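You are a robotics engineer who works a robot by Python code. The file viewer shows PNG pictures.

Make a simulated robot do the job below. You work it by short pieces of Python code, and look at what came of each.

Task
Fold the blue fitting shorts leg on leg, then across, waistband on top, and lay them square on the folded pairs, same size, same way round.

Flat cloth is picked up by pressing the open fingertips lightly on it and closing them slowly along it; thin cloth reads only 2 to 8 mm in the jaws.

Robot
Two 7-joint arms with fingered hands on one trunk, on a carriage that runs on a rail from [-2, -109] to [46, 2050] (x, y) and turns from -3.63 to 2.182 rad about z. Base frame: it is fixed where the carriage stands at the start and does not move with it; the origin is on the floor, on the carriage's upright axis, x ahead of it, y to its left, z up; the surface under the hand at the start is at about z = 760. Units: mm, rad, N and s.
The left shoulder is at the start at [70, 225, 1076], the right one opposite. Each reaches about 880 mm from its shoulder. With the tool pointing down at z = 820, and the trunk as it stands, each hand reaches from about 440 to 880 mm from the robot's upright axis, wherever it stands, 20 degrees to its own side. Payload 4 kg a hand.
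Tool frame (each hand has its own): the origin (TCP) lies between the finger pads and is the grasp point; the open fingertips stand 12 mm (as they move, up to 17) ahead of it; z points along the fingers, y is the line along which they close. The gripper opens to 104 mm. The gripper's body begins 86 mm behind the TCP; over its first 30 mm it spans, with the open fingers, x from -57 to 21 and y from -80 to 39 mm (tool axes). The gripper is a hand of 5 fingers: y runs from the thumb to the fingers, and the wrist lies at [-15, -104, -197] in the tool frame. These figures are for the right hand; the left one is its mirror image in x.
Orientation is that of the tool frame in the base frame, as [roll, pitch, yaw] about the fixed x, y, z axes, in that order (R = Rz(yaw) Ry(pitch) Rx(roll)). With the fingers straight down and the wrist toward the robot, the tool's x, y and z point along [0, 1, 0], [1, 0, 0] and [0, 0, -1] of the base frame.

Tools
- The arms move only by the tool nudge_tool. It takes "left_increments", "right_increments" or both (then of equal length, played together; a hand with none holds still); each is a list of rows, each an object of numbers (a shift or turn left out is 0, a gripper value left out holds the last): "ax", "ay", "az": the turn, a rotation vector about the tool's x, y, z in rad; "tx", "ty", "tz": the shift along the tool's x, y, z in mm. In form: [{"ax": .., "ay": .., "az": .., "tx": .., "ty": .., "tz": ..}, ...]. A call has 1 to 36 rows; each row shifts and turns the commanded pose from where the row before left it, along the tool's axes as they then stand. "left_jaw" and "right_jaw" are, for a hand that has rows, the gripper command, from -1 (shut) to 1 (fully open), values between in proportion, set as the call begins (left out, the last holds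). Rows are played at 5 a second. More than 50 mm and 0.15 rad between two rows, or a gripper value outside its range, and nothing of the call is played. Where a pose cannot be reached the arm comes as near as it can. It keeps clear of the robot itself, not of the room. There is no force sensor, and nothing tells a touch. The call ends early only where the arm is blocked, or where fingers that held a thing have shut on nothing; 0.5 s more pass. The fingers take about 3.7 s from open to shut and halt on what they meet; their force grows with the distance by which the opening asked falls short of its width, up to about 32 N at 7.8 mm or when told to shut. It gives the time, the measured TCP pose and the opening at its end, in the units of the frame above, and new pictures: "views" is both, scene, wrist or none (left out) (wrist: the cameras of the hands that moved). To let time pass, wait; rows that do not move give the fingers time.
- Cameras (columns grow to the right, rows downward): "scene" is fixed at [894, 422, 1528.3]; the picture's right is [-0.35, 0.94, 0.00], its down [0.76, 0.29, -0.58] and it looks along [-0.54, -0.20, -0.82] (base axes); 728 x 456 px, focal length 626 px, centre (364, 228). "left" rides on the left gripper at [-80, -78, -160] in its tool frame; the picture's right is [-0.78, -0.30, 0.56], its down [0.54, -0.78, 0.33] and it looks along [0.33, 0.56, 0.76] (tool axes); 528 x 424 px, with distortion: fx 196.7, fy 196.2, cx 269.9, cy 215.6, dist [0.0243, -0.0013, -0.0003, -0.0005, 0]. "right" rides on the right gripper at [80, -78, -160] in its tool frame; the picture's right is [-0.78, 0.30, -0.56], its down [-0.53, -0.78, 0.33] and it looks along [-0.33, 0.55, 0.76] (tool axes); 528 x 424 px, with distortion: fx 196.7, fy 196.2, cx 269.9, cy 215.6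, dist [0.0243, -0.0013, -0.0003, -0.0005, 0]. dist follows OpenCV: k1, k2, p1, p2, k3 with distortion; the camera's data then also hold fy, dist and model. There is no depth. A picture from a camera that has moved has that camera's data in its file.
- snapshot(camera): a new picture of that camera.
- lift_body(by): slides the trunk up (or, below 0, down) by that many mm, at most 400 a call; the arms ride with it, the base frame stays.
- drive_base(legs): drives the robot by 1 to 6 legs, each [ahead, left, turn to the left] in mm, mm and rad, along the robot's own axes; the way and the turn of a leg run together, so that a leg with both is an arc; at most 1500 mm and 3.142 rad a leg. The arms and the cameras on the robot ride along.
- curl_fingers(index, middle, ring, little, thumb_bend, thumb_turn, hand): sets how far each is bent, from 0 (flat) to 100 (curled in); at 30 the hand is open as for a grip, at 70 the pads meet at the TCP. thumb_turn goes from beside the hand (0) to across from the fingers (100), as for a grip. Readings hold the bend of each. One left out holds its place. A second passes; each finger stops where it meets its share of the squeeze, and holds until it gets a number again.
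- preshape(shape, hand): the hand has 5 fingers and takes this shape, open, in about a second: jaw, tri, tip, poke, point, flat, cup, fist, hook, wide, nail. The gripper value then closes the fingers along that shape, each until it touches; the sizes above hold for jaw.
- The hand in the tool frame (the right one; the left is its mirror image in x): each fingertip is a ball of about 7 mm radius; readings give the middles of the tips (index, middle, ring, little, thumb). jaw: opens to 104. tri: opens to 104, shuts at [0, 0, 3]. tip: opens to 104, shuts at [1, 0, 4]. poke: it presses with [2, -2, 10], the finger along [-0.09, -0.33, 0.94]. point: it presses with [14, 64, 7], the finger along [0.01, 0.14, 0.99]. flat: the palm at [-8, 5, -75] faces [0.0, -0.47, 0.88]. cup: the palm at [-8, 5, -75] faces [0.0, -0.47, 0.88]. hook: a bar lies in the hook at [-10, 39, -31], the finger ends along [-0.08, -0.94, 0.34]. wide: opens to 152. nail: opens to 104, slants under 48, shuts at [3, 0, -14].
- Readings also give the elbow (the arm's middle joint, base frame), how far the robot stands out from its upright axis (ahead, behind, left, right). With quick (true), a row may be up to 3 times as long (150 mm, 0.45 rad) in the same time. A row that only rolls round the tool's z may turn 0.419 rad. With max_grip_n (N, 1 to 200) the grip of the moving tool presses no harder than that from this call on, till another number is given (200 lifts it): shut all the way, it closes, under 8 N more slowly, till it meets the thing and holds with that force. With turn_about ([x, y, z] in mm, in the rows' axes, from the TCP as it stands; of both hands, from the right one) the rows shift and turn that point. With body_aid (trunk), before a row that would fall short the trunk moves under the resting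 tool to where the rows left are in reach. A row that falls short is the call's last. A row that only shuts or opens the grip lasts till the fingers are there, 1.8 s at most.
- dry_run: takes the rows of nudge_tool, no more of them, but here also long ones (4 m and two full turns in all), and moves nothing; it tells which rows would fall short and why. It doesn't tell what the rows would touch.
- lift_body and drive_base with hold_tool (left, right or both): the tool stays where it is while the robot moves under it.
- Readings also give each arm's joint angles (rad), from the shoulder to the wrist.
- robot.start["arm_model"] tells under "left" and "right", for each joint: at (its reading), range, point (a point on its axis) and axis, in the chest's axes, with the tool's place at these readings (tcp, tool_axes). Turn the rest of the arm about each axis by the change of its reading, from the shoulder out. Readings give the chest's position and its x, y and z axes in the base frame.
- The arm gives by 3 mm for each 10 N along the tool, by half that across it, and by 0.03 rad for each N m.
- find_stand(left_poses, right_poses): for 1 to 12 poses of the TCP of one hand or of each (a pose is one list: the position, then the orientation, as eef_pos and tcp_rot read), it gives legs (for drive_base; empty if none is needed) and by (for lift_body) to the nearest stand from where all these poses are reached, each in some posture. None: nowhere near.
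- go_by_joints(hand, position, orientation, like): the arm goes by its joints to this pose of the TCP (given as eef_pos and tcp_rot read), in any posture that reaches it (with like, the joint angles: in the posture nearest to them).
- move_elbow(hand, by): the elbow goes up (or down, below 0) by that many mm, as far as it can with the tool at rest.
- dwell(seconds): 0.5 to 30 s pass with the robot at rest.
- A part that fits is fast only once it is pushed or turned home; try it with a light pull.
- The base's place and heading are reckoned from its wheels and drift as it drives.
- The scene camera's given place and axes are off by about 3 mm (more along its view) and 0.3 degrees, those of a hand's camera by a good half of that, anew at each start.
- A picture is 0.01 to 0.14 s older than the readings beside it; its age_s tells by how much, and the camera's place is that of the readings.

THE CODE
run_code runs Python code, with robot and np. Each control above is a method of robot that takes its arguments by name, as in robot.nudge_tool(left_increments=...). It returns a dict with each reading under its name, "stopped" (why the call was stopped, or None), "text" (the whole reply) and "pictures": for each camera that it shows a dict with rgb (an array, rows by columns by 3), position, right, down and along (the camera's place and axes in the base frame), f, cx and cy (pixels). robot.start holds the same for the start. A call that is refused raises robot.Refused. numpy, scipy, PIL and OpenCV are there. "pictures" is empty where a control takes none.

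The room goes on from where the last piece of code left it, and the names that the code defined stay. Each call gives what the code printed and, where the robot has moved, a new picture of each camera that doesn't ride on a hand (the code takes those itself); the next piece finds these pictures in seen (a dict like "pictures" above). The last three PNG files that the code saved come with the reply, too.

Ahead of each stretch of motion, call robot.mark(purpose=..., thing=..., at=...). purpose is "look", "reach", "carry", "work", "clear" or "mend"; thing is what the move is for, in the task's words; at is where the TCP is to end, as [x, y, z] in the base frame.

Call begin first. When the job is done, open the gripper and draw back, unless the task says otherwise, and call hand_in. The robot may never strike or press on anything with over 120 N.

Request:
begin()

```text
The code runs in /workdir/runs/start0.
clock: 0.0
left_eef_pos: [355.8, 424.3, 1072.3]
left_tcp_rot: [3.14, 0.0, 1.573]
left_grip_width: 103.7
left_shape: jaw
left_bend: [30.0, 30.0, 30.0, 30.0, 30.0, 97.0]
left_fingertips: [[-5.5, 57.6, 3.3], [9.7, 58.8, 4.4], [28.0, 59.5, 0.2], [43.5, 57.3, -19.2], [-0.1, -59.0, 2.2]]
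left_joint angles: [1.0, 2.016, -0.478, 2.182, 1.871, -1.265, 0.382]
left_elbow: [-37.0, 536.0, 1165.0]
right_eef_pos: [589.1, 63.8, 987.2]
right_tcp_rot: [3.142, 0.0, 1.571]
right_grip_width: 103.7
right_shape: jaw
right_bend: [30.0, 30.0, 30.0, 30.0, 30.0, 97.0]
right_fingertips: [[6.0, 57.2, 2.7], [-11.4, 59.0, 4.1], [-28.1, 58.5, -0.1], [-43.3, 57.1, -19.2], [0.0, -58.8, 2.0]]
right_joint angles: [1.658, 0.14, -1.354, 1.508, -2.133, 1.648, -1.857]
right_elbow: [408.0, -253.0, 1109.0]
trunk travel left (down, up): [-571.0, 369.0]
robot x, y, heading: [1.2, -1.2, -0.0]
stands out: [660.0, 230.0, 2270.0, 330.0]
chest position: [0.0, 0.0, 1075.7]
chest axes: [[1.0, 0.0, 0.0], [0.0, 1.0, 0.0], [0.0, 0.0, 1.0]]
at 0 s; pictures: scene
```

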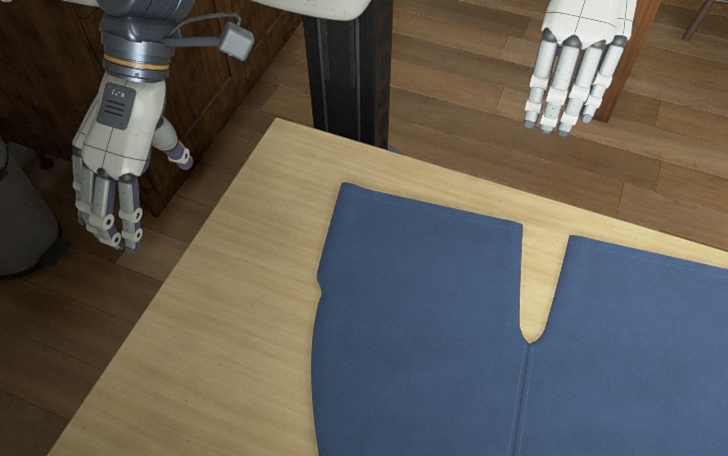

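```python
import json
from PIL import Image
print({k:(v if k not in('pictures',) else None) for k,v in robot.start.items()})
P={}
for c in ['scene','left','right']:
    r=robot.snapshot(camera=c)
    p=r['pictures'][c]; P[c]=p
    print(c,{k:v for k,v in p.items() if k!='rgb'})
    im=Image.fromarray(p['rgb']); im=im.resize((im.width*2,im.height*2),Image.LANCZOS); im.save(f'{c}0.png')
```

```text
{'stopped': None, 'text': 'clock: 0.0\nleft_eef_pos: [355.8, 424.3, 1072.3]\nleft_tcp_rot: [3.14, 0.0, 1.573]\nleft_grip_width: 103.7\nleft_shape: jaw\nleft_bend: [30.0, 30.0, 30.0, 30.0, 30.0, 97.0]\nleft_fingertips: [[-5.5, 57.6, 3.3], [9.7, 58.8, 4.4], [28.0, 59.5, 0.2], [43.5, 57.3, -19.2], [-0.1, -59.0, 2.2]]\nleft_joint angles: [1.0, 2.016, -0.478, 2.182, 1.871, -1.265, 0.382]\nleft_elbow: [-37.0, 536.0, 1165.0]\nright_eef_pos: [589.1, 63.8, 987.2]\nright_tcp_rot: [3.142, 0.0, 1.571]\nright_grip_width: 103.7\nright_shape: jaw\nright_bend: [30.0, 30.0, 30.0, 30.0, 30.0, 97.0]\nright_fingertips: [[6.0, 57.2, 2.7], [-11.4, 59.0, 4.1], [-28.1, 58.5, -0.1], [-43.3, 57.1, -19.2], [0.0, -58.8, 2.0]]\nright_joint angles: [1.658, 0.14, -1.354, 1.508, -2.133, 1.648, -1.857]\nright_elbow: [408.0, -253.0, 1109.0]\ntrunk travel left (down, up): [-571.0, 369.0]\nrobot x, y, heading: [1.2, -1.2, -0.0]\nstands out: [660.0, 230.0, 2270.0, 330.0]\nchest position: [0.0, 0.0, 1075.7]\nchest axes: [[1.0, 0.0, 0.0], [0.0, 1.0, 0.0], [0.0, 0.0, 1.0]]', 'clock': 0.0, 'left_eef_pos': [355.8, 424.3, 1072.3], 'left_tcp_rot': [3.14, 0.0, 1.573], 'left_grip_width': 103.7, 'left_shape': 'jaw', 'left_bend': [30.0, 30.0, 30.0, 30.0, 30.0, 97.0], 'left_fingertips': [[-5.5, 57.6, 3.3], [9.7, 58.8, 4.4], [28.0, 59.5, 0.2], [43.5, 57.3, -19.2], [-0.1, -59.0, 2.2]], 'left_joint angles': [1.0, 2.016, -0.478,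 2.182, 1.871, -1.265, 0.382], 'left_elbow': [-37.0, 536.0, 1165.0], 'right_eef_pos': [589.1, 63.8, 987.2], 'right_tcp_rot': [3.142, 0.0, 1.571], 'right_grip_width': 103.7, 'right_shape': 'jaw', 'right_bend': [30.0, 30.0, 30.0, 30.0, 30.0, 97.0], 'right_fingertips': [[6.0, 57.2, 2.7], [-11.4, 59.0, 4.1], [-28.1, 58.5, -0.1], [-43.3, 57.1, -19.2], [0.0, -58.8, 2.0]], 'right_joint angles': [1.658, 0.14, -1.354, 1.508, -2.133, 1.648, -1.857], 'right_elbow': [408.0, -253.0, 1109.0], 'trunk travel left (down, up)': [-571.0, 369.0], 'robot x, y, heading': [1.2, -1.2, -0.0], 'stands out': [660.0, 230.0, 2270.0, 330.0], 'chest position': [0.0, 0.0, 1075.7], 'chest axes': [[1.0, 0.0, 0.0], [0.0, 1.0, 0.0], [0.0, 0.0, 1.0]], 'pictures': None, 'arm_model': {'left': {'at': [1.00007, 2.01551, -0.47822, 2.18131, 1.87169, -1.26606, 0.38258], 'range': [[-1.15192, 2.96706], [-0.40143, 2.56563], [-2.56563, 2.56563], [0.03491, 2.51327], [-2.86234, 2.86234], [-2.00713, 2.00713], [-3.00197, 3.00197]], 'point': [[70.0, 155.0, 0.0], [70.0, 225.0, 0.0], [33.1, 317.1, 23.7], [-36.5, 535.9, 89.5], [57.9, 516.6, 129.5], [250.9, 439.3, 193.7], [284.1, 439.3, 149.8]], 'axis': [[0.0, -1.0, 0.0], [0.5403, 0.0, 0.8415], [0.3621, -0.9027, -0.2325], [0.4258, 0.382, -0.8202], [-0.887, 0.3552, -0.295], [-0.2968, -0.9281, -0.2249], [-0.6036, -0.0002, 0.7973]], 'slides': [False, False, False, False, False, False, False], 'tcp': [355.8, 424.3, -3.3], 'tool_axes': [[-0.0009, 1.0, -0.0005], [1.0, 0.0009, 0.0022], [0.0022, -0.0005, -1.0]]}, 'right': {'at': [1.65719, 0.14015, -1.35438, 1.50744, -2.13227, 1.64777, -1.85703], 'range': [[-1.15192, 2.96706], [-0.40143, 2.56563], [-2.56563, 2.56563], [0.03491, 2.51327], [-2.86234, 2.86234], [-2.00713, 2.00713], [-3.00197, 3.00197]], 'point': [[70.0, -155.0, 0.0], [70.0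, -225.0, 0.0], [170.6, -239.2, 8.7], [407.7, -253.1, 33.6], [445.7, -159.2, 58.6], [484.8, 48.9, 108.8], [517.8, 48.8, 64.9]], 'axis': [[0.0, -1.0, 0.0], [0.0863, 0.0, -0.9963], [0.9865, -0.1396, 0.0855], [-0.1142, -0.2127, 0.9704], [0.1796, 0.9563, 0.2307], [-0.7663, 0.2831, -0.5767], [0.6012, -0.0005, -0.7991]], 'slides': [False, False, False, False, False, False, False], 'tcp': [589.1, 63.8, -88.5], 'tool_axes': [[0.0009, 1.0, 0.0], [1.0, -0.0009, -0.0008], [-0.0008, 0.0, -1.0]]}}}
scene {'position': array([ 894. ,  422. , 1528.3]), 'right': array([-0.3541,  0.9352,  0.    ]), 'down': array([ 0.7642,  0.2894, -0.5764]), 'along': array([-0.539 , -0.2041, -0.8172]), 'f': 626.4, 'cx': 364.0, 'cy': 228.0, 'age_s': 0.106}
left {'position': array([ 278.4,  344.6, 1233. ]), 'right': array([-0.2927, -0.7756, -0.5593]), 'down': array([-0.7768,  0.534 , -0.3338]), 'along': array([ 0.5575,  0.3368, -0.7588]), 'f': 196.7, 'cx': 269.9, 'cy': 215.6, 'fy': 196.2, 'dist': array([ 0.0243, -0.0013, -0.0003, -0.0005,  0.    ]), 'model': 'radial', 'age_s': 0.126}
right {'position': array([ 511.1,  144.1, 1146.8]), 'right': array([ 0.2961, -0.7775,  0.5548]), 'down': array([-0.7766, -0.5341, -0.3339]), 'along': array([ 0.556 , -0.3321, -0.762 ]), 'f': 196.7, 'cx': 269.9, 'cy': 215.6, 'fy': 196.2, 'dist': array([ 0.0243, -0.0013, -0.0003, -0.0005,  0.    ]), 'model': 'radial', 'age_s': 0.097}
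at 0 s; pictures: scene0.png, left0.png, right0.png
```

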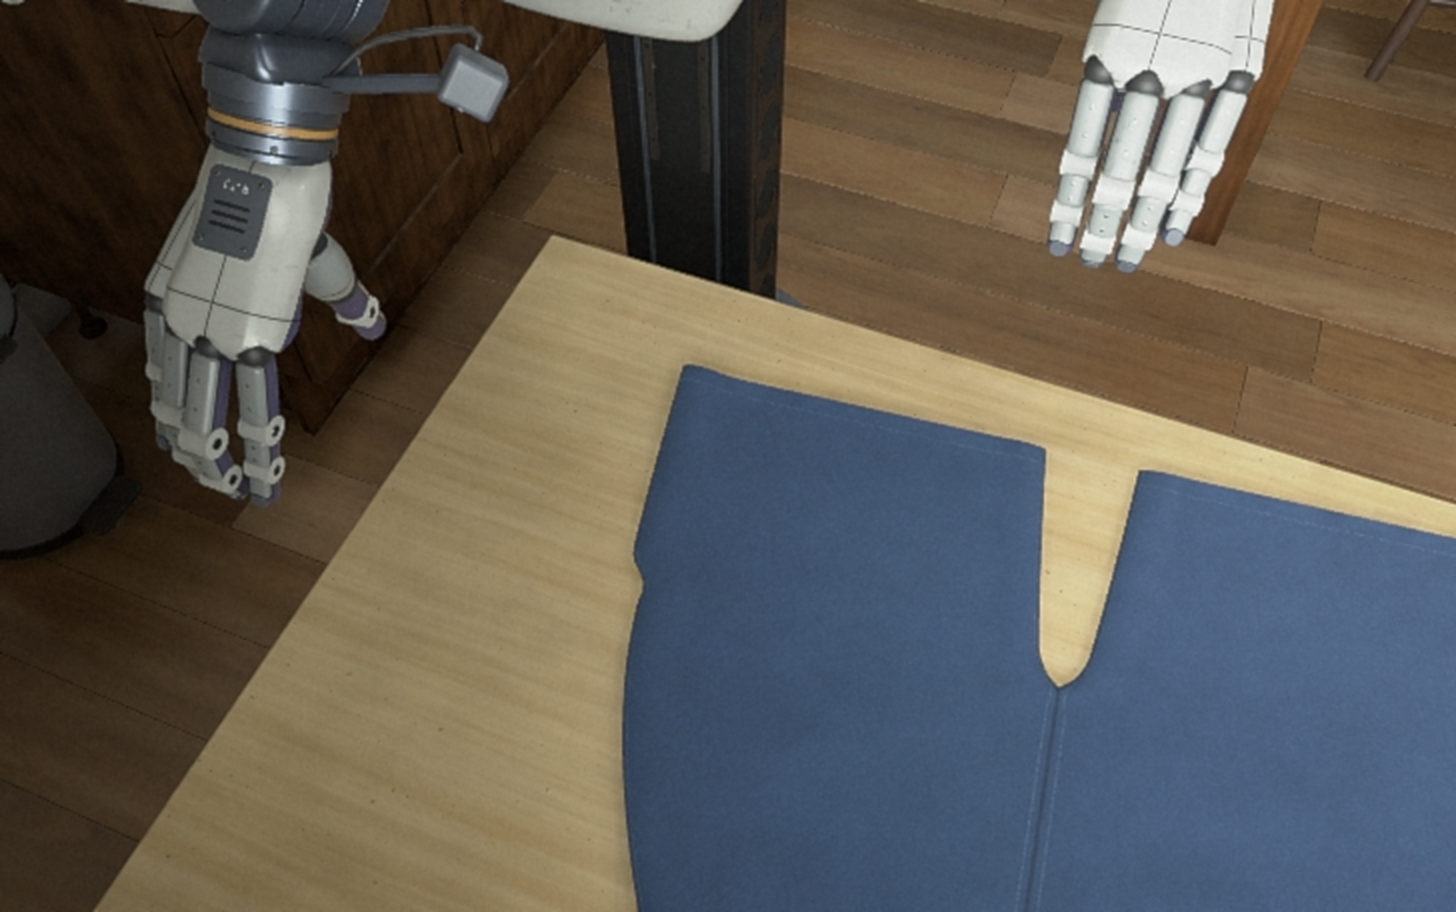

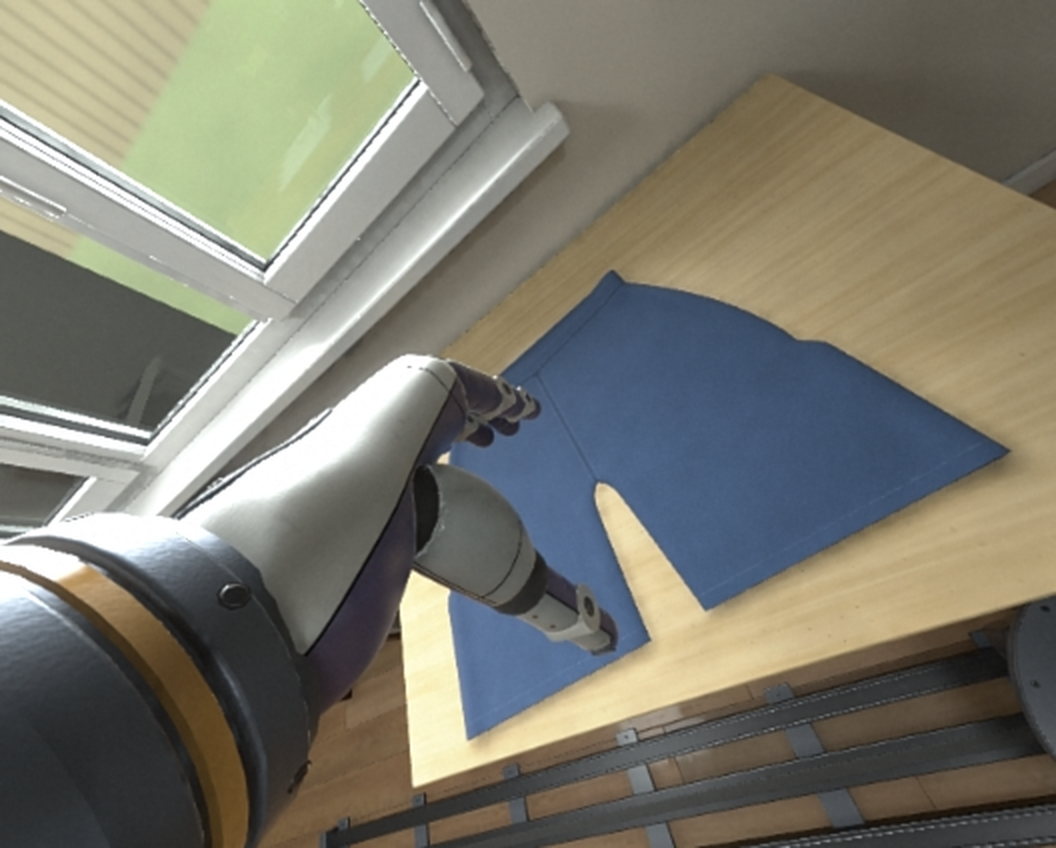

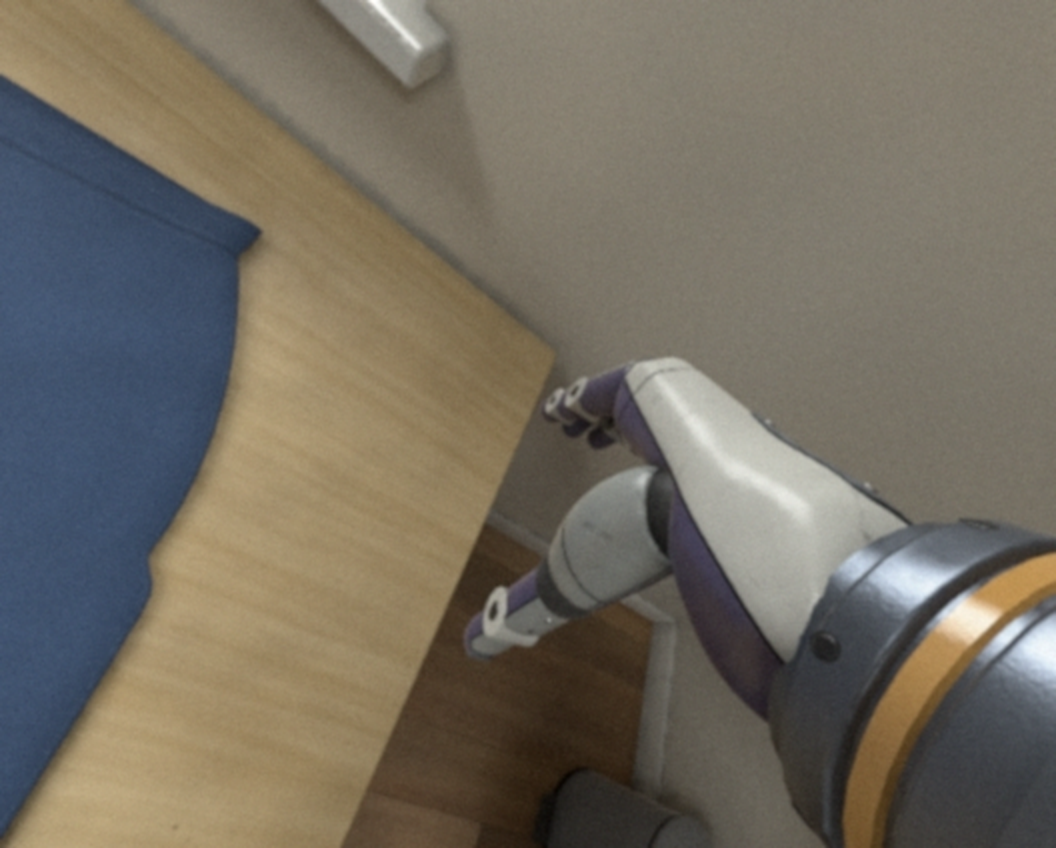

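```python
import cv2
from scipy.spatial.transform import Rotation as Rot
def proj(p,X):
    X=np.asarray(X,float); d=X-p['position']
    x=d@p['right']; y=d@p['down']; z=d@p['along']
    z=np.where(z>1e-3,z,np.nan)
    a=x/z;b=y/z
    if 'dist' in p:
        k1,k2,p1,p2,k3=p['dist']; r2=a*a+b*b
        bad=r2>5
        s=1+k1*r2+k2*r2**2+k3*r2**3
        a,b=a*s+2*p1*a*b+p2*(r2+2*a*a), b*s+p1*(r2+2*b*b)+2*p2*a*b
        a=np.where(bad,np.nan,a)
    return np.stack([p['f']*a+p['cx'],p.get('fy',p['f'])*b+p['cy']],-1)
def ray(p,u,v):
    if 'dist' in p:
        K=np.array([[p['f'],0,p['cx']],[0,p['fy'],p['cy']],[0,0,1]])
        a,b=cv2.undistortPointsIter(np.array([[[u,v]]],float),K,np.array(p['dist']),None,None,(3,100,1e-9))[0,0]
    else: a=(u-p['cx'])/p['f'];b=(v-p['cy'])/p['f']
    d=a*p['right']+b*p['down']+p['along']; return d/np.linalg.norm(d)
def bp(p,u,v,z=760):
    d=ray(p,u,v); return p['position']+d*(z-p['position'][2])/d[2]
def tri(obs):
    A=np.zeros((3,3));b=np.zeros(3)
    for p,u,v in obs:
        d=ray(p,u,v);M=np.eye(3)-np.outer(d,d);A+=M;b+=M@p['position']
    X=np.linalg.solve(A,b); return X,[np.round(proj(p,X)-[u,v],1) for p,u,v in obs]
def ortho(p,z=760,xr=(150,1000),yr=(-100,950),s=1.0,grid=50):
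    # up = +x, left = +y
    xs=np.arange(xr[1],xr[0],-1/s); ys=np.arange(yr[1],yr[0],-1/s)
    X,Y=np.meshgrid(xs,ys,indexing='ij')
    uv=proj(p,np.stack([X,Y,np.full_like(X,z)],-1)); uv=np.nan_to_num(uv,nan=-10).astype(np.float32)
    im=cv2.remap(p['rgb'],uv[...,0],uv[...,1],cv2.INTER_CUBIC)
    if grid:
        o=im.copy()
        for x in range(int(np.ceil(xr[0]/grid))*grid,xr[1],grid):
            r=int(round((xr[1]-x)*s)); cv2.line(o,(0,r),(im.shape[1],r),(255,255,255),1)
        for y in range(int(np.ceil(yr[0]/grid))*grid,yr[1],grid):
            c=int(round((yr[1]-y)*s)); cv2.line(o,(c,0),(c,im.shape[0]),(255,255,255),1)
        im=cv2.addWeighted(im,0.75,o,0.25,0)
        for x in range(int(np.ceil(xr[0]/grid))*grid,xr[1],grid):
            cv2.putText(im,str(x),(2,int((xr[1]-x)*s)-2),0,0.4,(255,0,0),1)
        for y in range(int(np.ceil(yr[0]/grid))*grid,yr[1],grid):
            cv2.putText(im,str(y),(int((yr[1]-y)*s)+2,12),0,0.4,(255,0,0),1)
    return im
def save(im,n,k=1):
    im=Image.fromarray(im)
    if k!=1: im=im.resize((int(im.width*k),int(im.height*k)),Image.LANCZOS)
    im.save(n)
for c in P: save(ortho(P[c]),f'o_{c}.png')
S,L,R=P['scene'],P['left'],P['right']
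print(tri([(S,685/2,365/2),(L,1009/2,452/2)]))
print(tri([(S,1045/2,448/2),(L,707/2,610/2)]))
print(tri([(S,1140/2,470/2),(L,650/2,639/2)]))
print(tri([(S,1060/2,687/2),(L,599/2,481/2)]))
print(tri([(R,261/2,232/2),(L,612/2,269/2)]))
print(tri([(R,556/2,352/2),(L,771/2,72/2)]))
print(tri([(R,149/2,558/2),(L,800/2,340/2),(S,643/2,583/2)]))
```

```text
(array([334.52775292, 175.29352919, 783.2534136 ]), [array([0.2, 0.2]), array([ 0.4, -0.2])])
(array([310.7903589 , 447.38357843, 777.95213196]), [array([-2.1,  0. ]), array([-1.2,  0.9])])
(array([305.95972228, 516.03311427, 777.41824018]), [array([-2.4,  0.3]), array([-1.3,  1. ])])
(array([493.2565993 , 497.72403872, 773.7625165 ]), [array([-2.9, -0.1]), array([-1.1,  0.8])])
(array([795.12261878, 327.39282837, 774.24217568]), [array([-0.1, -2.2]), array([1.1, 0.6])])
(array([912.11057534,   2.34821556, 775.24119686]), [array([ 0., -0.]), array([0.1, 0. ])])
(array([517.14856846, 214.38299949, 771.14771936]), [array([-2.6, -0.6]), array([0.8, 0.1]), array([-1.5,  0.5])])
at 0 s; pictures: o_scene.png, o_left.png, o_right.png
```

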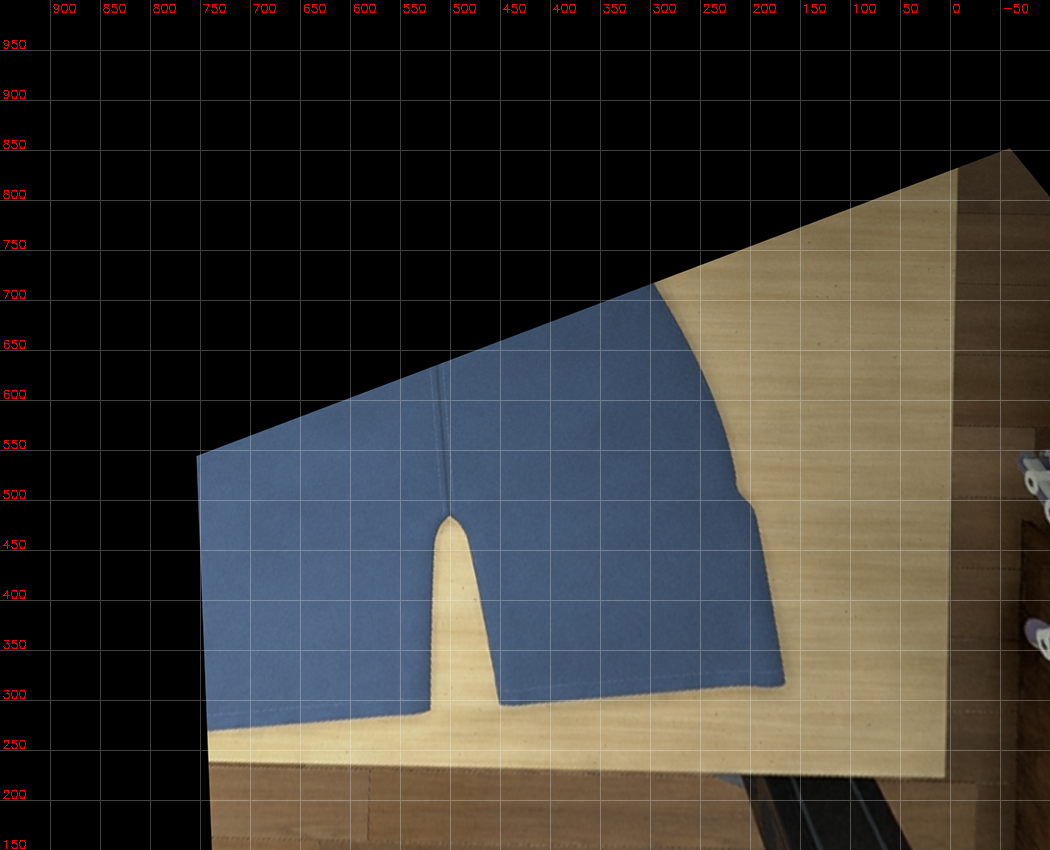

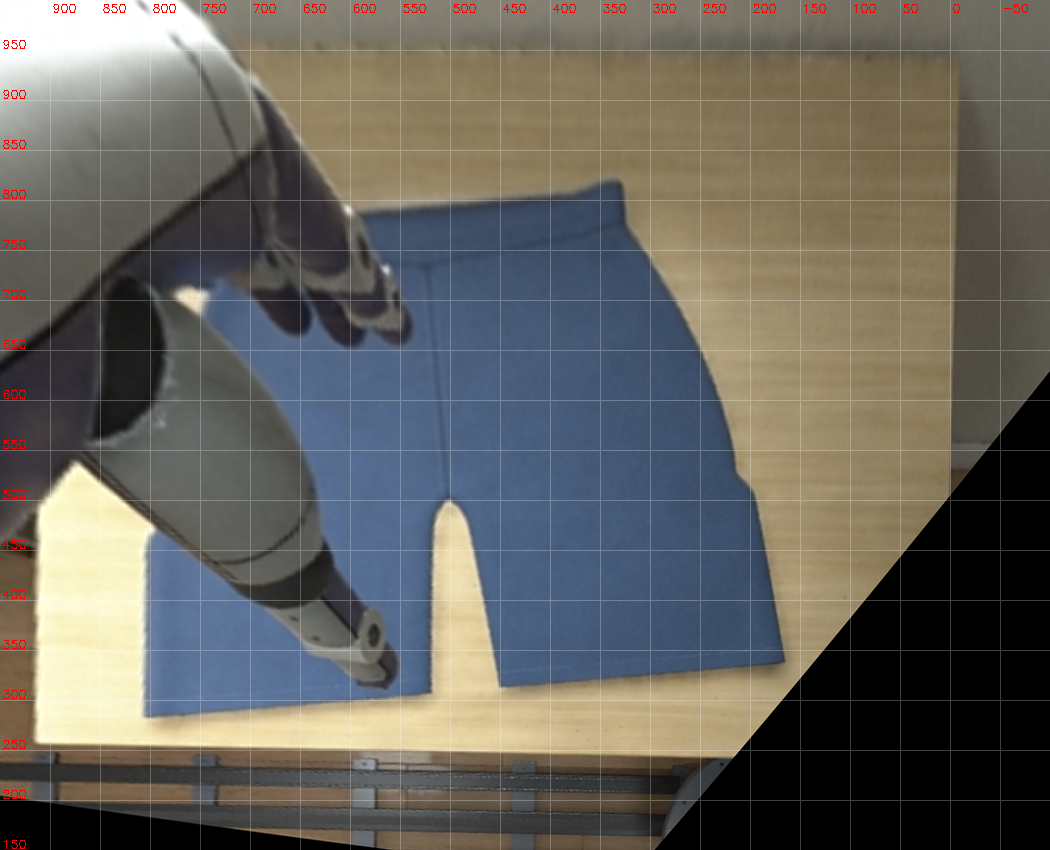

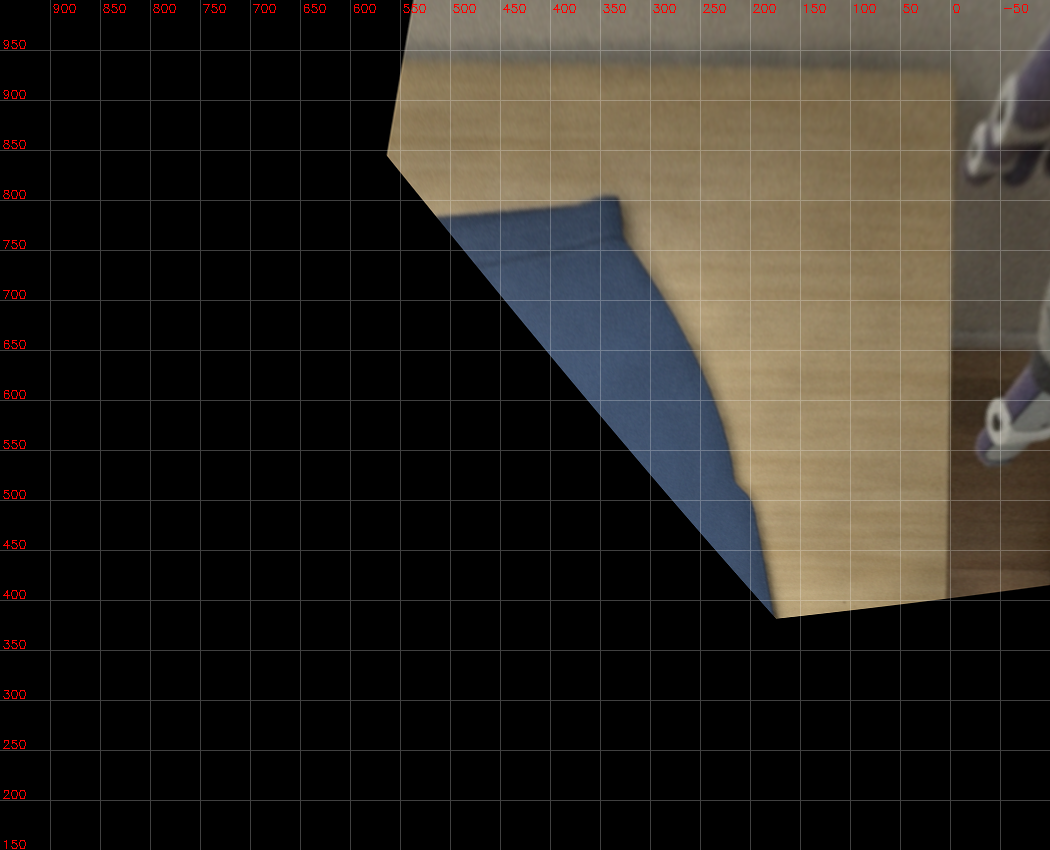

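```python
im=L['rgb'][250:424,130:330]; im=(255*(im/255.)**0.6).astype(np.uint8); save(im,'a.png',5)
im=(255*(S['rgb']/255.)**0.55).astype(np.uint8); save(im,'b.png',2)
import inspect
print([m for m in dir(robot) if not m.startswith('_')])
for m in ['nudge_tool','dry_run','find_stand','go_by_joints','drive_base','mark','preshape','curl_fingers']:
    try: print(m,inspect.signature(getattr(robot,m)),getattr(robot,m).__doc__)
    except Exception as e: print(m,e)
```

```text
['Refused', 'start']
nudge_tool (**given) None
dry_run (**given) None
find_stand (**given) None
go_by_joints (**given) None
drive_base (**given) None
mark (**given) None
preshape (**given) None
curl_fingers (**given) None
at 0 s; pictures: a.png, b.png
```

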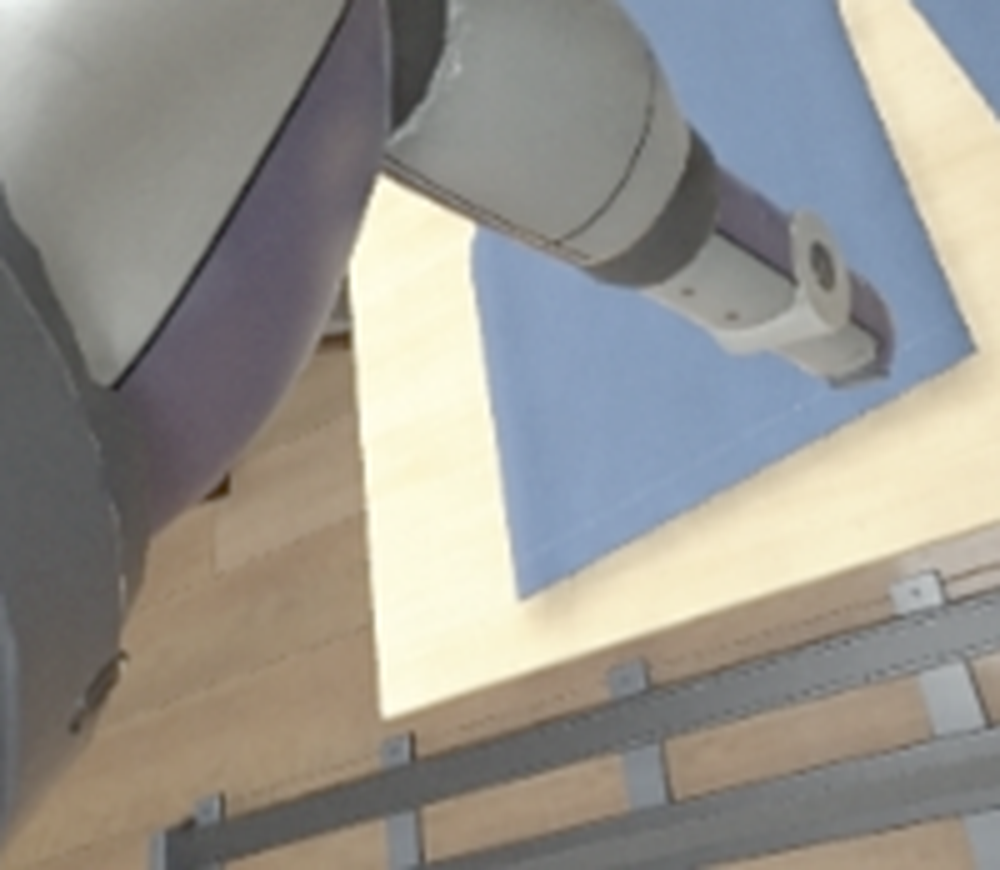

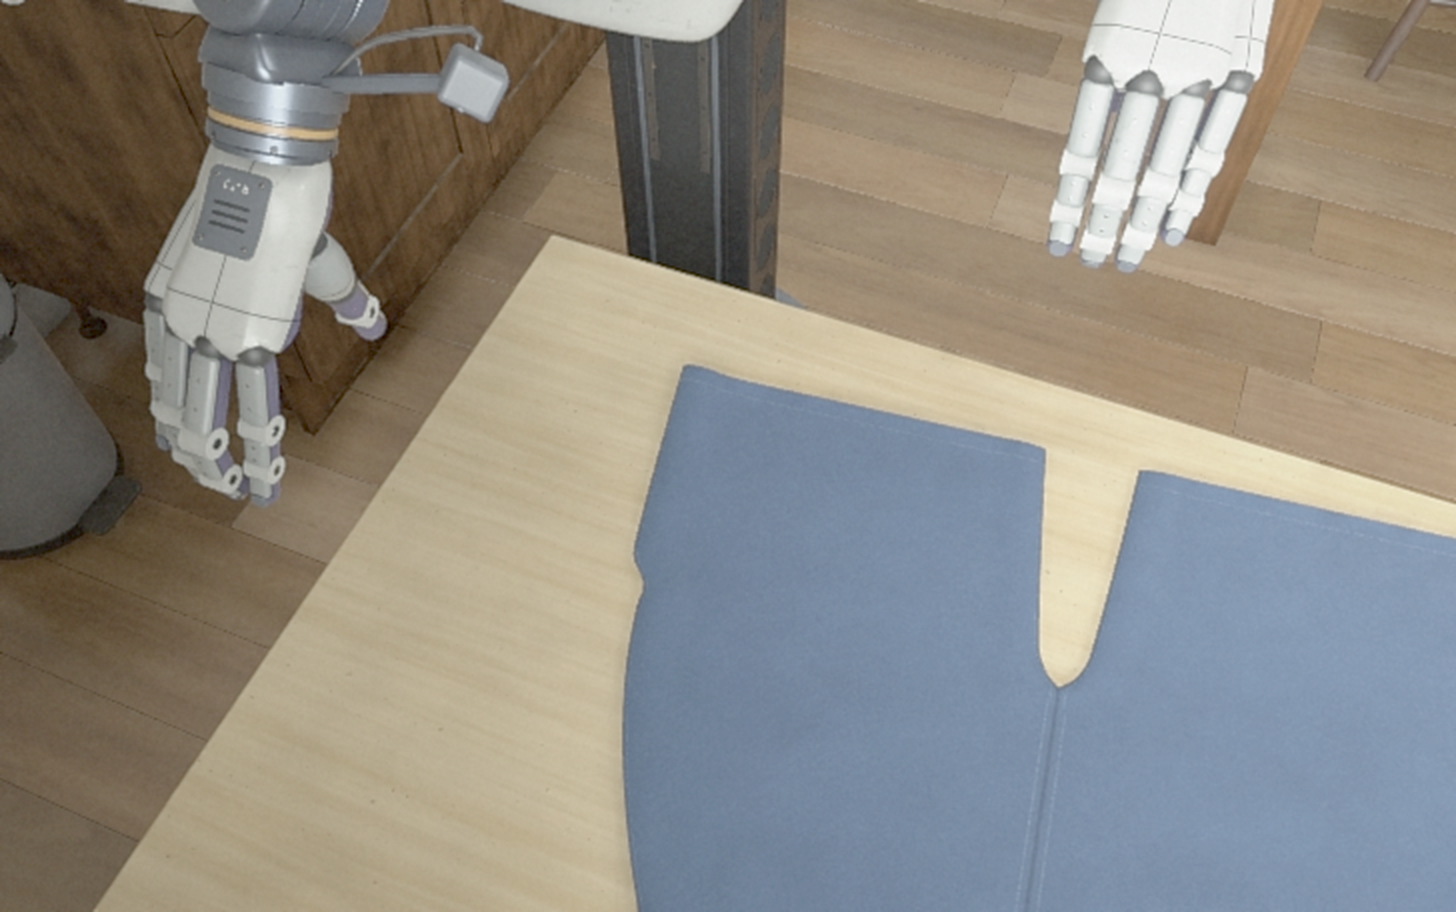

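```python
print(bp(L,174,349,0),bp(L,198,318,0),bp(L,162,420,0))
print(bp(S,1205/2,245/2,0))
AM=robot.start['arm_model']
def fk(side,q,full=False):
    m=AM[side]; Rm=np.eye(3); t=np.zeros(3); pts=[];axs=[]
    for i in range(7):
        a=np.array(m['axis'][i]);a/=np.linalg.norm(a);p=np.array(m['point'][i])
        pts.append(Rm@p+t);axs.append(Rm@a)
        Ri=cv2.Rodrigues(a*(q[i]-m['at'][i]))[0]
        t=Rm@(p-Ri@p)+t; Rm=Rm@Ri
    pos=Rm@np.array(m['tcp'])+t; Rt=Rm@np.array(m['tool_axes']).T
    return (pos,Rt,np.array(pts),np.array(axs)) if full else (pos,Rt)
def ik(side,pos,Rt,q0,it=80,margin=0.08):
    m=AM[side];lo=np.array(m['range'])[:,0]+margin;hi=np.array(m['range'])[:,1]-margin
    q=np.clip(np.array(q0,float),lo,hi)
    for k in range(it):
        p,Rc,pts,axs=fk(side,q,True)
        e=np.r_[(pos-p)/300,cv2.Rodrigues(Rt@Rc.T)[0].ravel()]
        if np.linalg.norm(e)<2e-3: break
        J=np.vstack([np.cross(axs,p-pts).T/300,axs.T])
        act=np.ones(7,bool)
        for _ in range(3):
            Ja=J*act
            dq=Ja.T@np.linalg.solve(Ja@Ja.T+2e-3*np.eye(6),e)
            bad=((q<=lo+1e-6)&(dq<0))|((q>=hi-1e-6)&(dq>0))
            if not bad.any():break
            act&=~bad
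        dq*=min(1,0.3/max(1e-9,np.abs(dq).max()))
        q=np.clip(q+dq,lo,hi)
    return q,np.linalg.norm(e)
def Rdown(head,lean=0.,side=0.):
    # head: heading of tool y (thumb->fingers) in base frame; lean>0 tips fingers toward +y(tool)
    R0=np.array([[0,1,0],[1,0,0],[0,0,-1.]]).T
    return Rot.from_euler('z',head).as_matrix()@R0@Rot.from_euler('x',-lean).as_matrix()@Rot.from_euler('y',side).as_matrix()
for s in ['left','right']:
    p,Rt,pts,ax=fk(s,AM[s]['at'],True); print(p,Rt.round(2),pts.round(0))
    print(np.linalg.norm(pts[3]-pts[1]),np.linalg.norm(pts[5]-pts[3]))
print(Rdown(0,0.3).round(2))
```

```text
[ 585.49961231 2185.73178704    0.        ] [ 721.07789815 1856.00359533    0.        ] [ 165.591263   2335.41620381    0.        ]
[-809.19740104  641.08988824    0.        ]
[355.8 424.3  -3.3] [[-0.  1.  0.]
 [ 1.  0. -0.]
 [-0.  0. -1.]] [[ 70. 155.   0.]
 [ 70. 225.   0.]
 [ 33. 317.  24.]
 [-36. 536.  90.]
 [ 58. 517. 130.]
 [251. 439. 194.]
 [284. 439. 150.]]
340.6043305655405 320.6056144237028
[589.1  63.8 -88.5] [[ 0.  1. -0.]
 [ 1. -0.  0.]
 [ 0. -0. -1.]] [[  70. -155.    0.]
 [  70. -225.    0.]
 [ 171. -239.    9.]
 [ 408. -253.   34.]
 [ 446. -159.   59.]
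 [ 485.   49.  109.]
 [ 518.   49.   65.]]
340.52879467087655 320.6297709196699
[[ 0.    0.96  0.3 ]
 [ 1.    0.    0.  ]
 [ 0.    0.3  -0.96]]
at 0 s; pictures: none, as the robot has not moved
```

```python
ZT=773
for n,(u,v) in dict(hemRo=(1009,452),hemRi=(707,610),hemLi=(650,639),hemLo=(470,740),crotch=(599,481),waistR=(612,269),seamtop=(538,376),tFL=(414,787),tBR=(771,72)).items():
    print(n,bp(L,u/2,v/2,ZT).round(0))
def segd(a,b,c,d):
    t=np.linspace(0,1,8)[:,None]; p=a+(b-a)*t; v=d-c
    s=np.clip(((p-c)@v)/(v@v+1e-9),0,1)[:,None]; return np.linalg.norm(p-(c+s*v),axis=1).min()
def caps(side,q):
    p,Rt,pts,ax=fk(side,q,True); sg=1 if side=='right' else -1
    T=lambda v:p+Rt@np.array([sg*v[0],v[1],v[2]])
    return [(pts[1],pts[3],58),(pts[3],pts[5],50),(pts[5],T([-15,-20,-100]),45),(T([-15,0,-90]),T([-10,0,-20]),40),(T([80,-78,-160]),T([20,-70,-160]),25)]
def torso_clear(cs):
    m=1e9
    for a,b,r in cs[1:]:
        m=min(m,segd(a,b,np.array([0,-70,-50.]),np.array([0,70,-50.]))-r-125, segd(a,b,np.array([0,0,100.]),np.array([0,0,-900.]))-r-110)
    return m
def pair_clear(c1,c2): return min(segd(a,b,c,d)-r-s for a,b,r in c1 for c,d,s in c2)
def tochest(st,pos,Rt):
    y,h,z=st; Rz=Rot.from_euler('z',h).as_matrix()
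    return Rz.T@(np.array(pos)-np.array([0.3+0.0222*y+1,y,z])),Rz.T@Rt
rng=np.random.default_rng(0)
def sols(side,st,pos,Rt,n=6,q0=None):
    pc,Rc=tochest(st,pos,Rt); out=[]
    w=pc+Rc@np.array([-15 if side=='right' else 15,-104,-197]); 
    if np.linalg.norm(w-np.array(AM[side]['point'][1]))>660: return out
    rg=np.array(AM[side]['range'])
    for k in range(n):
        s=q0 if (k==0 and q0 is not None) else (AM[side]['at'] if k<=1 else np.array(AM[side]['at'])+rng.normal(0,0.6,7))
        q,e=ik(side,pc,Rc,s,40)
        if e<5e-3: out.append(q)
    return out
import time;t=time.time()
print(sols('left',(350,0.4,1150),[340,195,785],Rdown(-0.8)),time.time()-t)
```

```text
hemRo [336. 172. 773.]
hemRi [312. 445. 773.]
hemLi [307. 514. 773.]
hemLo [281. 788. 773.]
crotch [494. 494. 773.]
waistR [802. 329. 773.]
seamtop [712. 517. 773.]
tFL [257. 895. 773.]
tBR [915.   1. 773.]
[array([ 0.86160507, -0.21485158, -1.65742109,  1.75123031,  0.46318567,
       -1.27472495,  0.756457  ]), array([ 0.86160507, -0.21485158, -1.65742109,  1.75123031,  0.46318567,
       -1.27472495,  0.756457  ]), array([ 1.18274926, -0.27552786, -1.86565583,  1.75123957,  0.61040327,
       -1.10140289,  1.06746238]), array([ 0.68376034, -0.2100917 , -1.53906808,  1.75115937,  0.36424088,
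       -1.34893595,  0.58205502]), array([ 1.32010444, -0.32143   , -1.94971707,  1.7512372 ,  0.6584584 ,
       -1.01387997,  1.20332721])] 0.027451753616333008
at 0 s; pictures: none, as the robot has not moved
```

```python
import os; print(os.cpu_count())
TH=np.radians(5.2);O=np.array([308.5,480,0]);EU=np.array([np.cos(TH),np.sin(TH),0]);EV=np.array([-np.sin(TH),np.cos(TH),0]);EZ=np.array([0,0,1.])
def W(u,v,z): return O+u*EU+v*EV+z*EZ
def path(u,d,dirn,head,roll1,n=5):
    out=[]
    for f in np.linspace(0,1,n):
        ph=f*np.pi
        pos=W(u,-dirn*d*np.cos(ph),ZT+12+0.75*d*np.sin(ph))
        Rt=Rot.from_rotvec(-EU*dirn*roll1*f).as_matrix()@Rdown(TH+head)
        out.append((pos,Rt))
    return out
def margin(side,q):
    rg=np.array(AM[side]['range']); return min((q-rg[:,0]).min(),(rg[:,1]-q).min())
def track(side,st,pp,n=3):
    best=None
    for q in sols(side,st,*pp[0],n=n):
        qs=[q];ok=True
        for pos,Rt in pp[1:]:
            s=sols(side,st,pos,Rt,n=1,q0=qs[-1])
            if not s: ok=False;break
            qs.append(s[0])
        if ok:
            sc=min(torso_clear(caps(side,x)) for x in qs)
            if best is None or sc>best[0]: best=(sc,qs)
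    return best
t=time.time();res=[]
for dirn in (1,-1):
  for near,far,stl in (('left','right',[(y,h) for y in (200,300,400,500) for h in (0.3,0.6,0.9,1.2)]),('right','left',[(y,-h) for y in (500,600,700,800) for h in (0.2,0.5,0.8,1.1)])):
    for y,h in stl:
      for z in (1100,1250):
        st=(y,h,z)
        F=[(hd,track(far,st,path(445,178,dirn,np.radians(hd),0.8),2)) for hd in (-45,0,45)]
        F=[f for f in F if f[1]]
        if not F: continue
        N=[(hd,track(near,st,path(25,290,dirn,np.radians(hd),0.8),2)) for hd in (-90,-45,0,45,90)]
        for hn,a in N:
            if not a: continue
            for hf,b in F:
                pc=min(pair_clear(caps(near,x),caps(far,w)) for x,w in zip(a[1],b[1]))
                res.append((dirn,near,st,hn,hf,round(a[0]),round(b[0]),round(pc)))
print(time.time()-t,len(res))
for dirn in (1,-1):
    for r in sorted([r for r in res if r[0]==dirn],key=lambda r:-min(r[5:]))[:20]: print(r)
```

```text
2
6.1596972942352295 0
at 0 s; pictures: none, as the robot has not moved
```

```python
t=time.time()
for z in (950,1076,1200):
  for st2 in [(300,0.5),(400,0.5),(400,0.9),(500,0.3),(500,0.9)]:
    st=(*st2,z); print(st)
    for side,u,d,hds in (('right',445,178,(-30,0,30)),('left',25,290,(-90,-45,0,45))):
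        print('  ',side,[(hd,''.join('#' if sols(side,st,*p,n=4) else '.' for p in path(u,d,1,np.radians(hd),0.0))) for hd in hds])
print(time.time()-t)
```

```text
(300, 0.5, 950)
   right [(-30, '###..'), (0, '###..'), (30, '###..')]
   left [(-90, '#####'), (-45, '..###'), (0, '.####'), (45, '..###')]
(400, 0.5, 950)
   right [(-30, '####.'), (0, '#####'), (30, '#####')]
   left [(-90, '.####'), (-45, '.####'), (0, '...##'), (45, '..#.#')]
(400, 0.9, 950)
   right [(-30, '#####'), (0, '#####'), (30, '#####')]
   left [(-90, '..###'), (-45, '..###'), (0, '...##'), (45, '...##')]
(500, 0.3, 950)
   right [(-30, '#####'), (0, '#####'), (30, '..###')]
   left [(-90, '.#.##'), (-45, '..##.'), (0, '..##.'), (45, '...#.')]
(500, 0.9, 950)
   right [(-30, '#####'), (0, '#####'), (30, '..###')]
   left [(-90, '...##'), (-45, '..#.#'), (0, '..###'), (45, '...#.')]
(300, 0.5, 1076)
   right [(-30, '###..'), (0, '###..'), (30, '####.')]
   left [(-90, '#####'), (-45, '#####'), (0, '.####'), (45, '..###')]
(400, 0.5, 1076)
   right [(-30, '####.'), (0, '#####'), (30, '#####')]
   left [(-90, '.####'), (-45, '..###'), (0, '..#.#'), (45, '...##')]
(400, 0.9, 1076)
   right [(-30, '#####'), (0, '#####'), (30, '#####')]
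   left [(-90, '..###'), (-45, '...##'), (0, '...##'), (45, '...##')]
(500, 0.3, 1076)
   right [(-30, '#####'), (0, '#####'), (30, '..###')]
   left [(-90, '..###'), (-45, '....#'), (0, '.....'), (45, '..#..')]
(500, 0.9, 1076)
   right [(-30, '#####'), (0, '#####'), (30, '#.###')]
   left [(-90, '..###'), (-45, '..###'), (0, '....#'), (45, '...##')]
(300, 0.5, 1200)
   right [(-30, '###..'), (0, '###..'), (30, '###..')]
   left [(-90, '#####'), (-45, '#####'), (0, '#####'), (45, '...##')]
(400, 0.5, 1200)
   right [(-30, '####.'), (0, '####.'), (30, '#####')]
   left [(-90, '.####'), (-45, '.####'), (0, '....#'), (45, '....#')]
(400, 0.9, 1200)
   right [(-30, '#####'), (0, '#####'), (30, '#####')]
   left [(-90, '..###'), (-45, '..###'), (0, '..###'), (45, '...##')]
(500, 0.3, 1200)
   right [(-30, '####.'), (0, '#####'), (30, '..###')]
   left [(-90, '..###'), (-45, '..#.#'), (0, '....#'), (45, '....#')]
(500, 0.9, 1200)
   right [(-30, '#####'), (0, '#####'), (30, '#.###')]
   left [(-90, '..###'), (-45, '..###'), (0, '...##'), (45, '....#')]
7.614070653915405
at 0 s; pictures: none, as the robot has not moved
```

```python
def leg_to(cur,y,h):
    x0,y0,h0=cur; x=-2+(y+109)*48/2159
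    d=Rot.from_euler('z',-h0).apply([x-x0,y-y0,0])[:2]; th=h-h0
    if abs(th)>1e-6:
        V=np.array([[np.sin(th),-(1-np.cos(th))],[1-np.cos(th),np.sin(th)]])/th; d=np.linalg.solve(V,d)
    return [float(d[0]),float(d[1]),float(th)]
robot.mark(purpose='look',thing='the folded pairs',at=[15,1255,1220])
r=robot.lift_body(by=150)
r=robot.drive_base(legs=[leg_to(r['robot x, y, heading'],700,0.7)])
print(r['text'])
def snap(c,k=2,name=None):
    p=robot.snapshot(camera=c)['pictures'][c]
    if k: save(p['rgb'],name or f'{c}.png',k)
    return p
L1=snap('left');R1=snap('right');S1=r['pictures']['scene']
```

```text
clock: 6.4
left_eef_pos: [15.7, 1252.4, 1223.3]
left_tcp_rot: [3.138, 0.0, 2.269]
left_grip_width: 103.7
left_shape: jaw
left_bend: [30.0, 30.0, 30.0, 30.0, 30.0, 97.0]
left_fingertips: [[-5.5, 57.6, 3.3], [9.7, 58.8, 4.4], [28.0, 59.5, 0.2], [43.5, 57.3, -19.2], [-0.1, -59.0, 2.2]]
left_joint angles: [1.0, 2.018, -0.478, 2.182, 1.873, -1.265, 0.382]
left_elbow: [-357.0, 1087.0, 1316.0]
right_eef_pos: [426.4, 1126.1, 1137.6]
right_tcp_rot: [-3.142, -0.002, 2.267]
right_grip_width: 103.7
right_shape: jaw
right_bend: [30.0, 30.0, 30.0, 30.0, 30.0, 97.0]
right_fingertips: [[6.0, 57.2, 2.7], [-11.4, 59.0, 4.1], [-28.1, 58.5, -0.1], [-43.3, 57.1, -19.2], [0.0, -58.8, 2.0]]
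right_joint angles: [1.658, 0.141, -1.356, 1.508, -2.131, 1.648, -1.855]
right_elbow: [491.0, 768.0, 1260.0]
trunk travel left (down, up): [-721.0, 219.0]
robot x, y, heading: [17.4, 699.9, 0.696]
stands out: [1130.0, 770.0, 1260.0, 860.0]
chest position: [16.0, 698.8, 1225.8]
chest axes: [[0.7661, 0.6427, 0.0005], [-0.6427, 0.7661, 0.001], [0.0003, -0.0011, 1.0]]
at 6 s; pictures: scene, left.png, right.png
```

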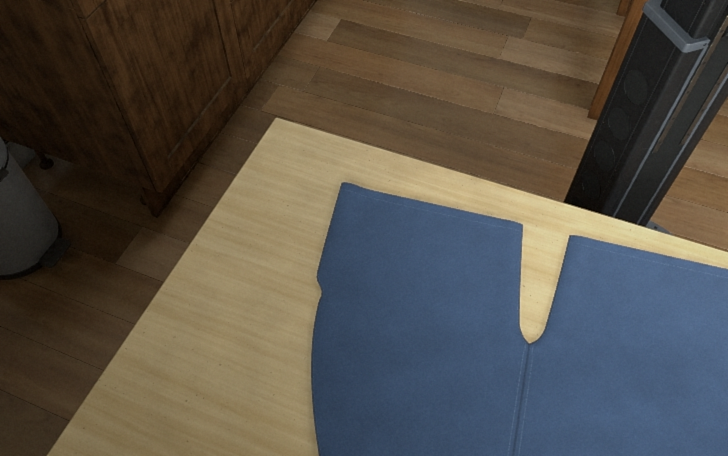

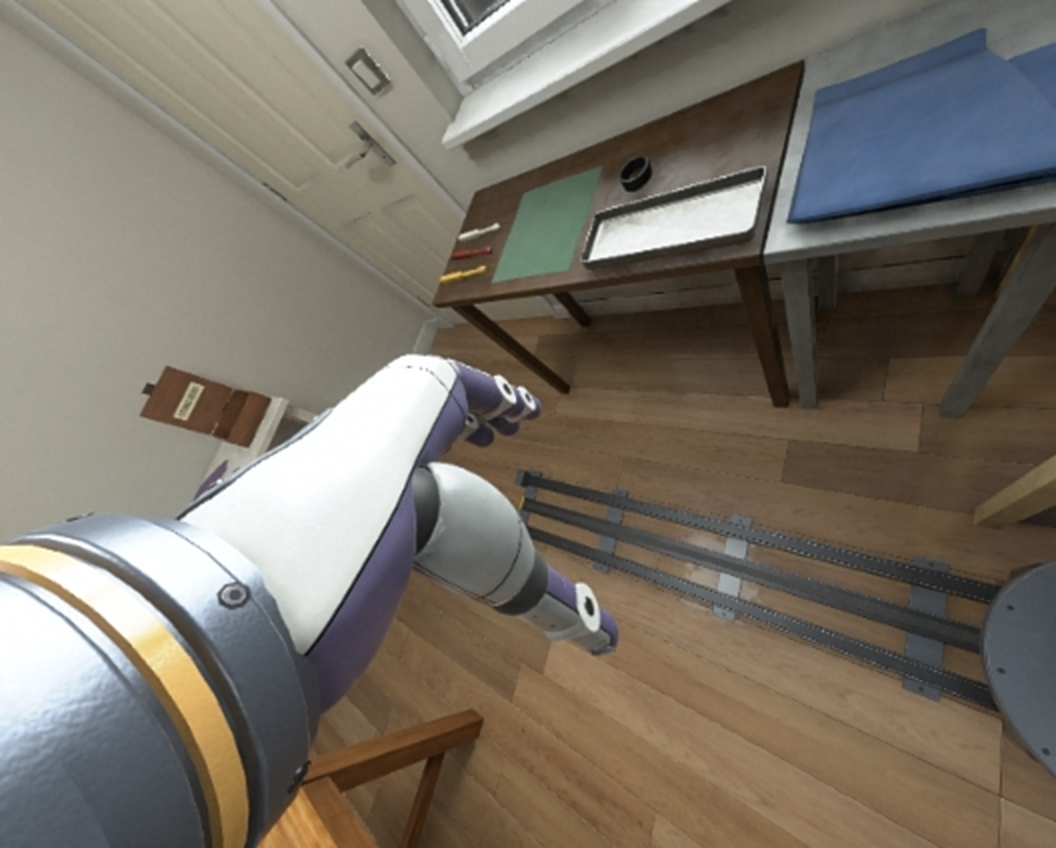

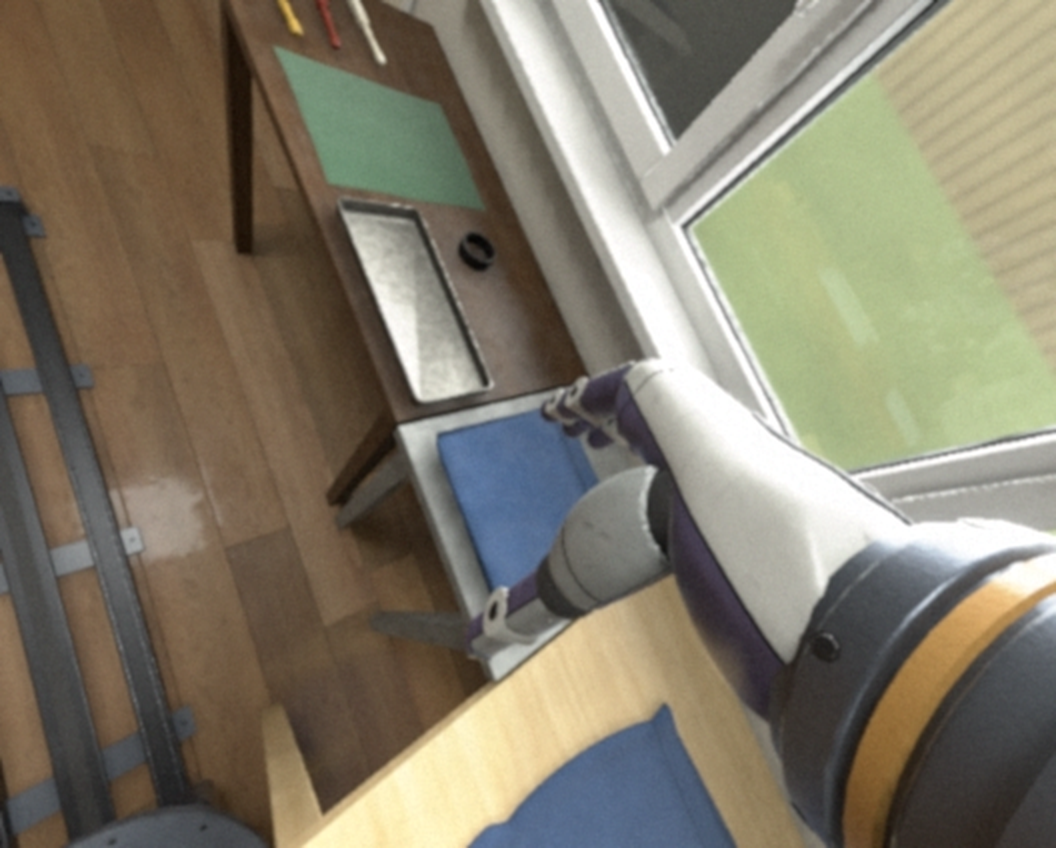

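```python
print(tri([(L1,788/2,220/2),(R1,438/2,434/2)]))
print(tri([(L1,764/2,254/2),(R1,398/2,426/2)]))
print(tri([(L1,493/2,282/2),(R1,274/2,46/2)]))
print(tri([(L1,602/2,166/2),(R1,484/2,210/2)]))
save(L1['rgb'][0:140,370:528],'a.png',7)
X=tri([(L1,788/2,220/2),(R1,438/2,434/2)])[0]
save(np.hstack([ortho(L1,X[2],(450,1000),(850,1400),1.4),ortho(R1,X[2],(450,1000),(850,1400),1.4)]),'b.png')
save(ortho(R1,773,(400,1000),(500,1100),1.4),'c.png')
```

```text
(array([ 566.12028628, 1252.40823929,  794.28210093]), [array([0.9, 0. ]), array([-0.2, -0.8])])
(array([ 525.02225474, 1282.46540288,  774.99997967]), [array([0.6, 0.1]), array([-0.1, -0.6])])
(array([ 576.01886958, 1931.39358673,  781.54907155]), [array([0.3, 0.3]), array([ 0.1, -0.8])])
(array([ 860.73990045, 1676.02853661,  778.57097509]), [array([0.7, 0.6]), array([ 0.3, -1.2])])
at 6 s; pictures: a.png, b.png, c.png
```

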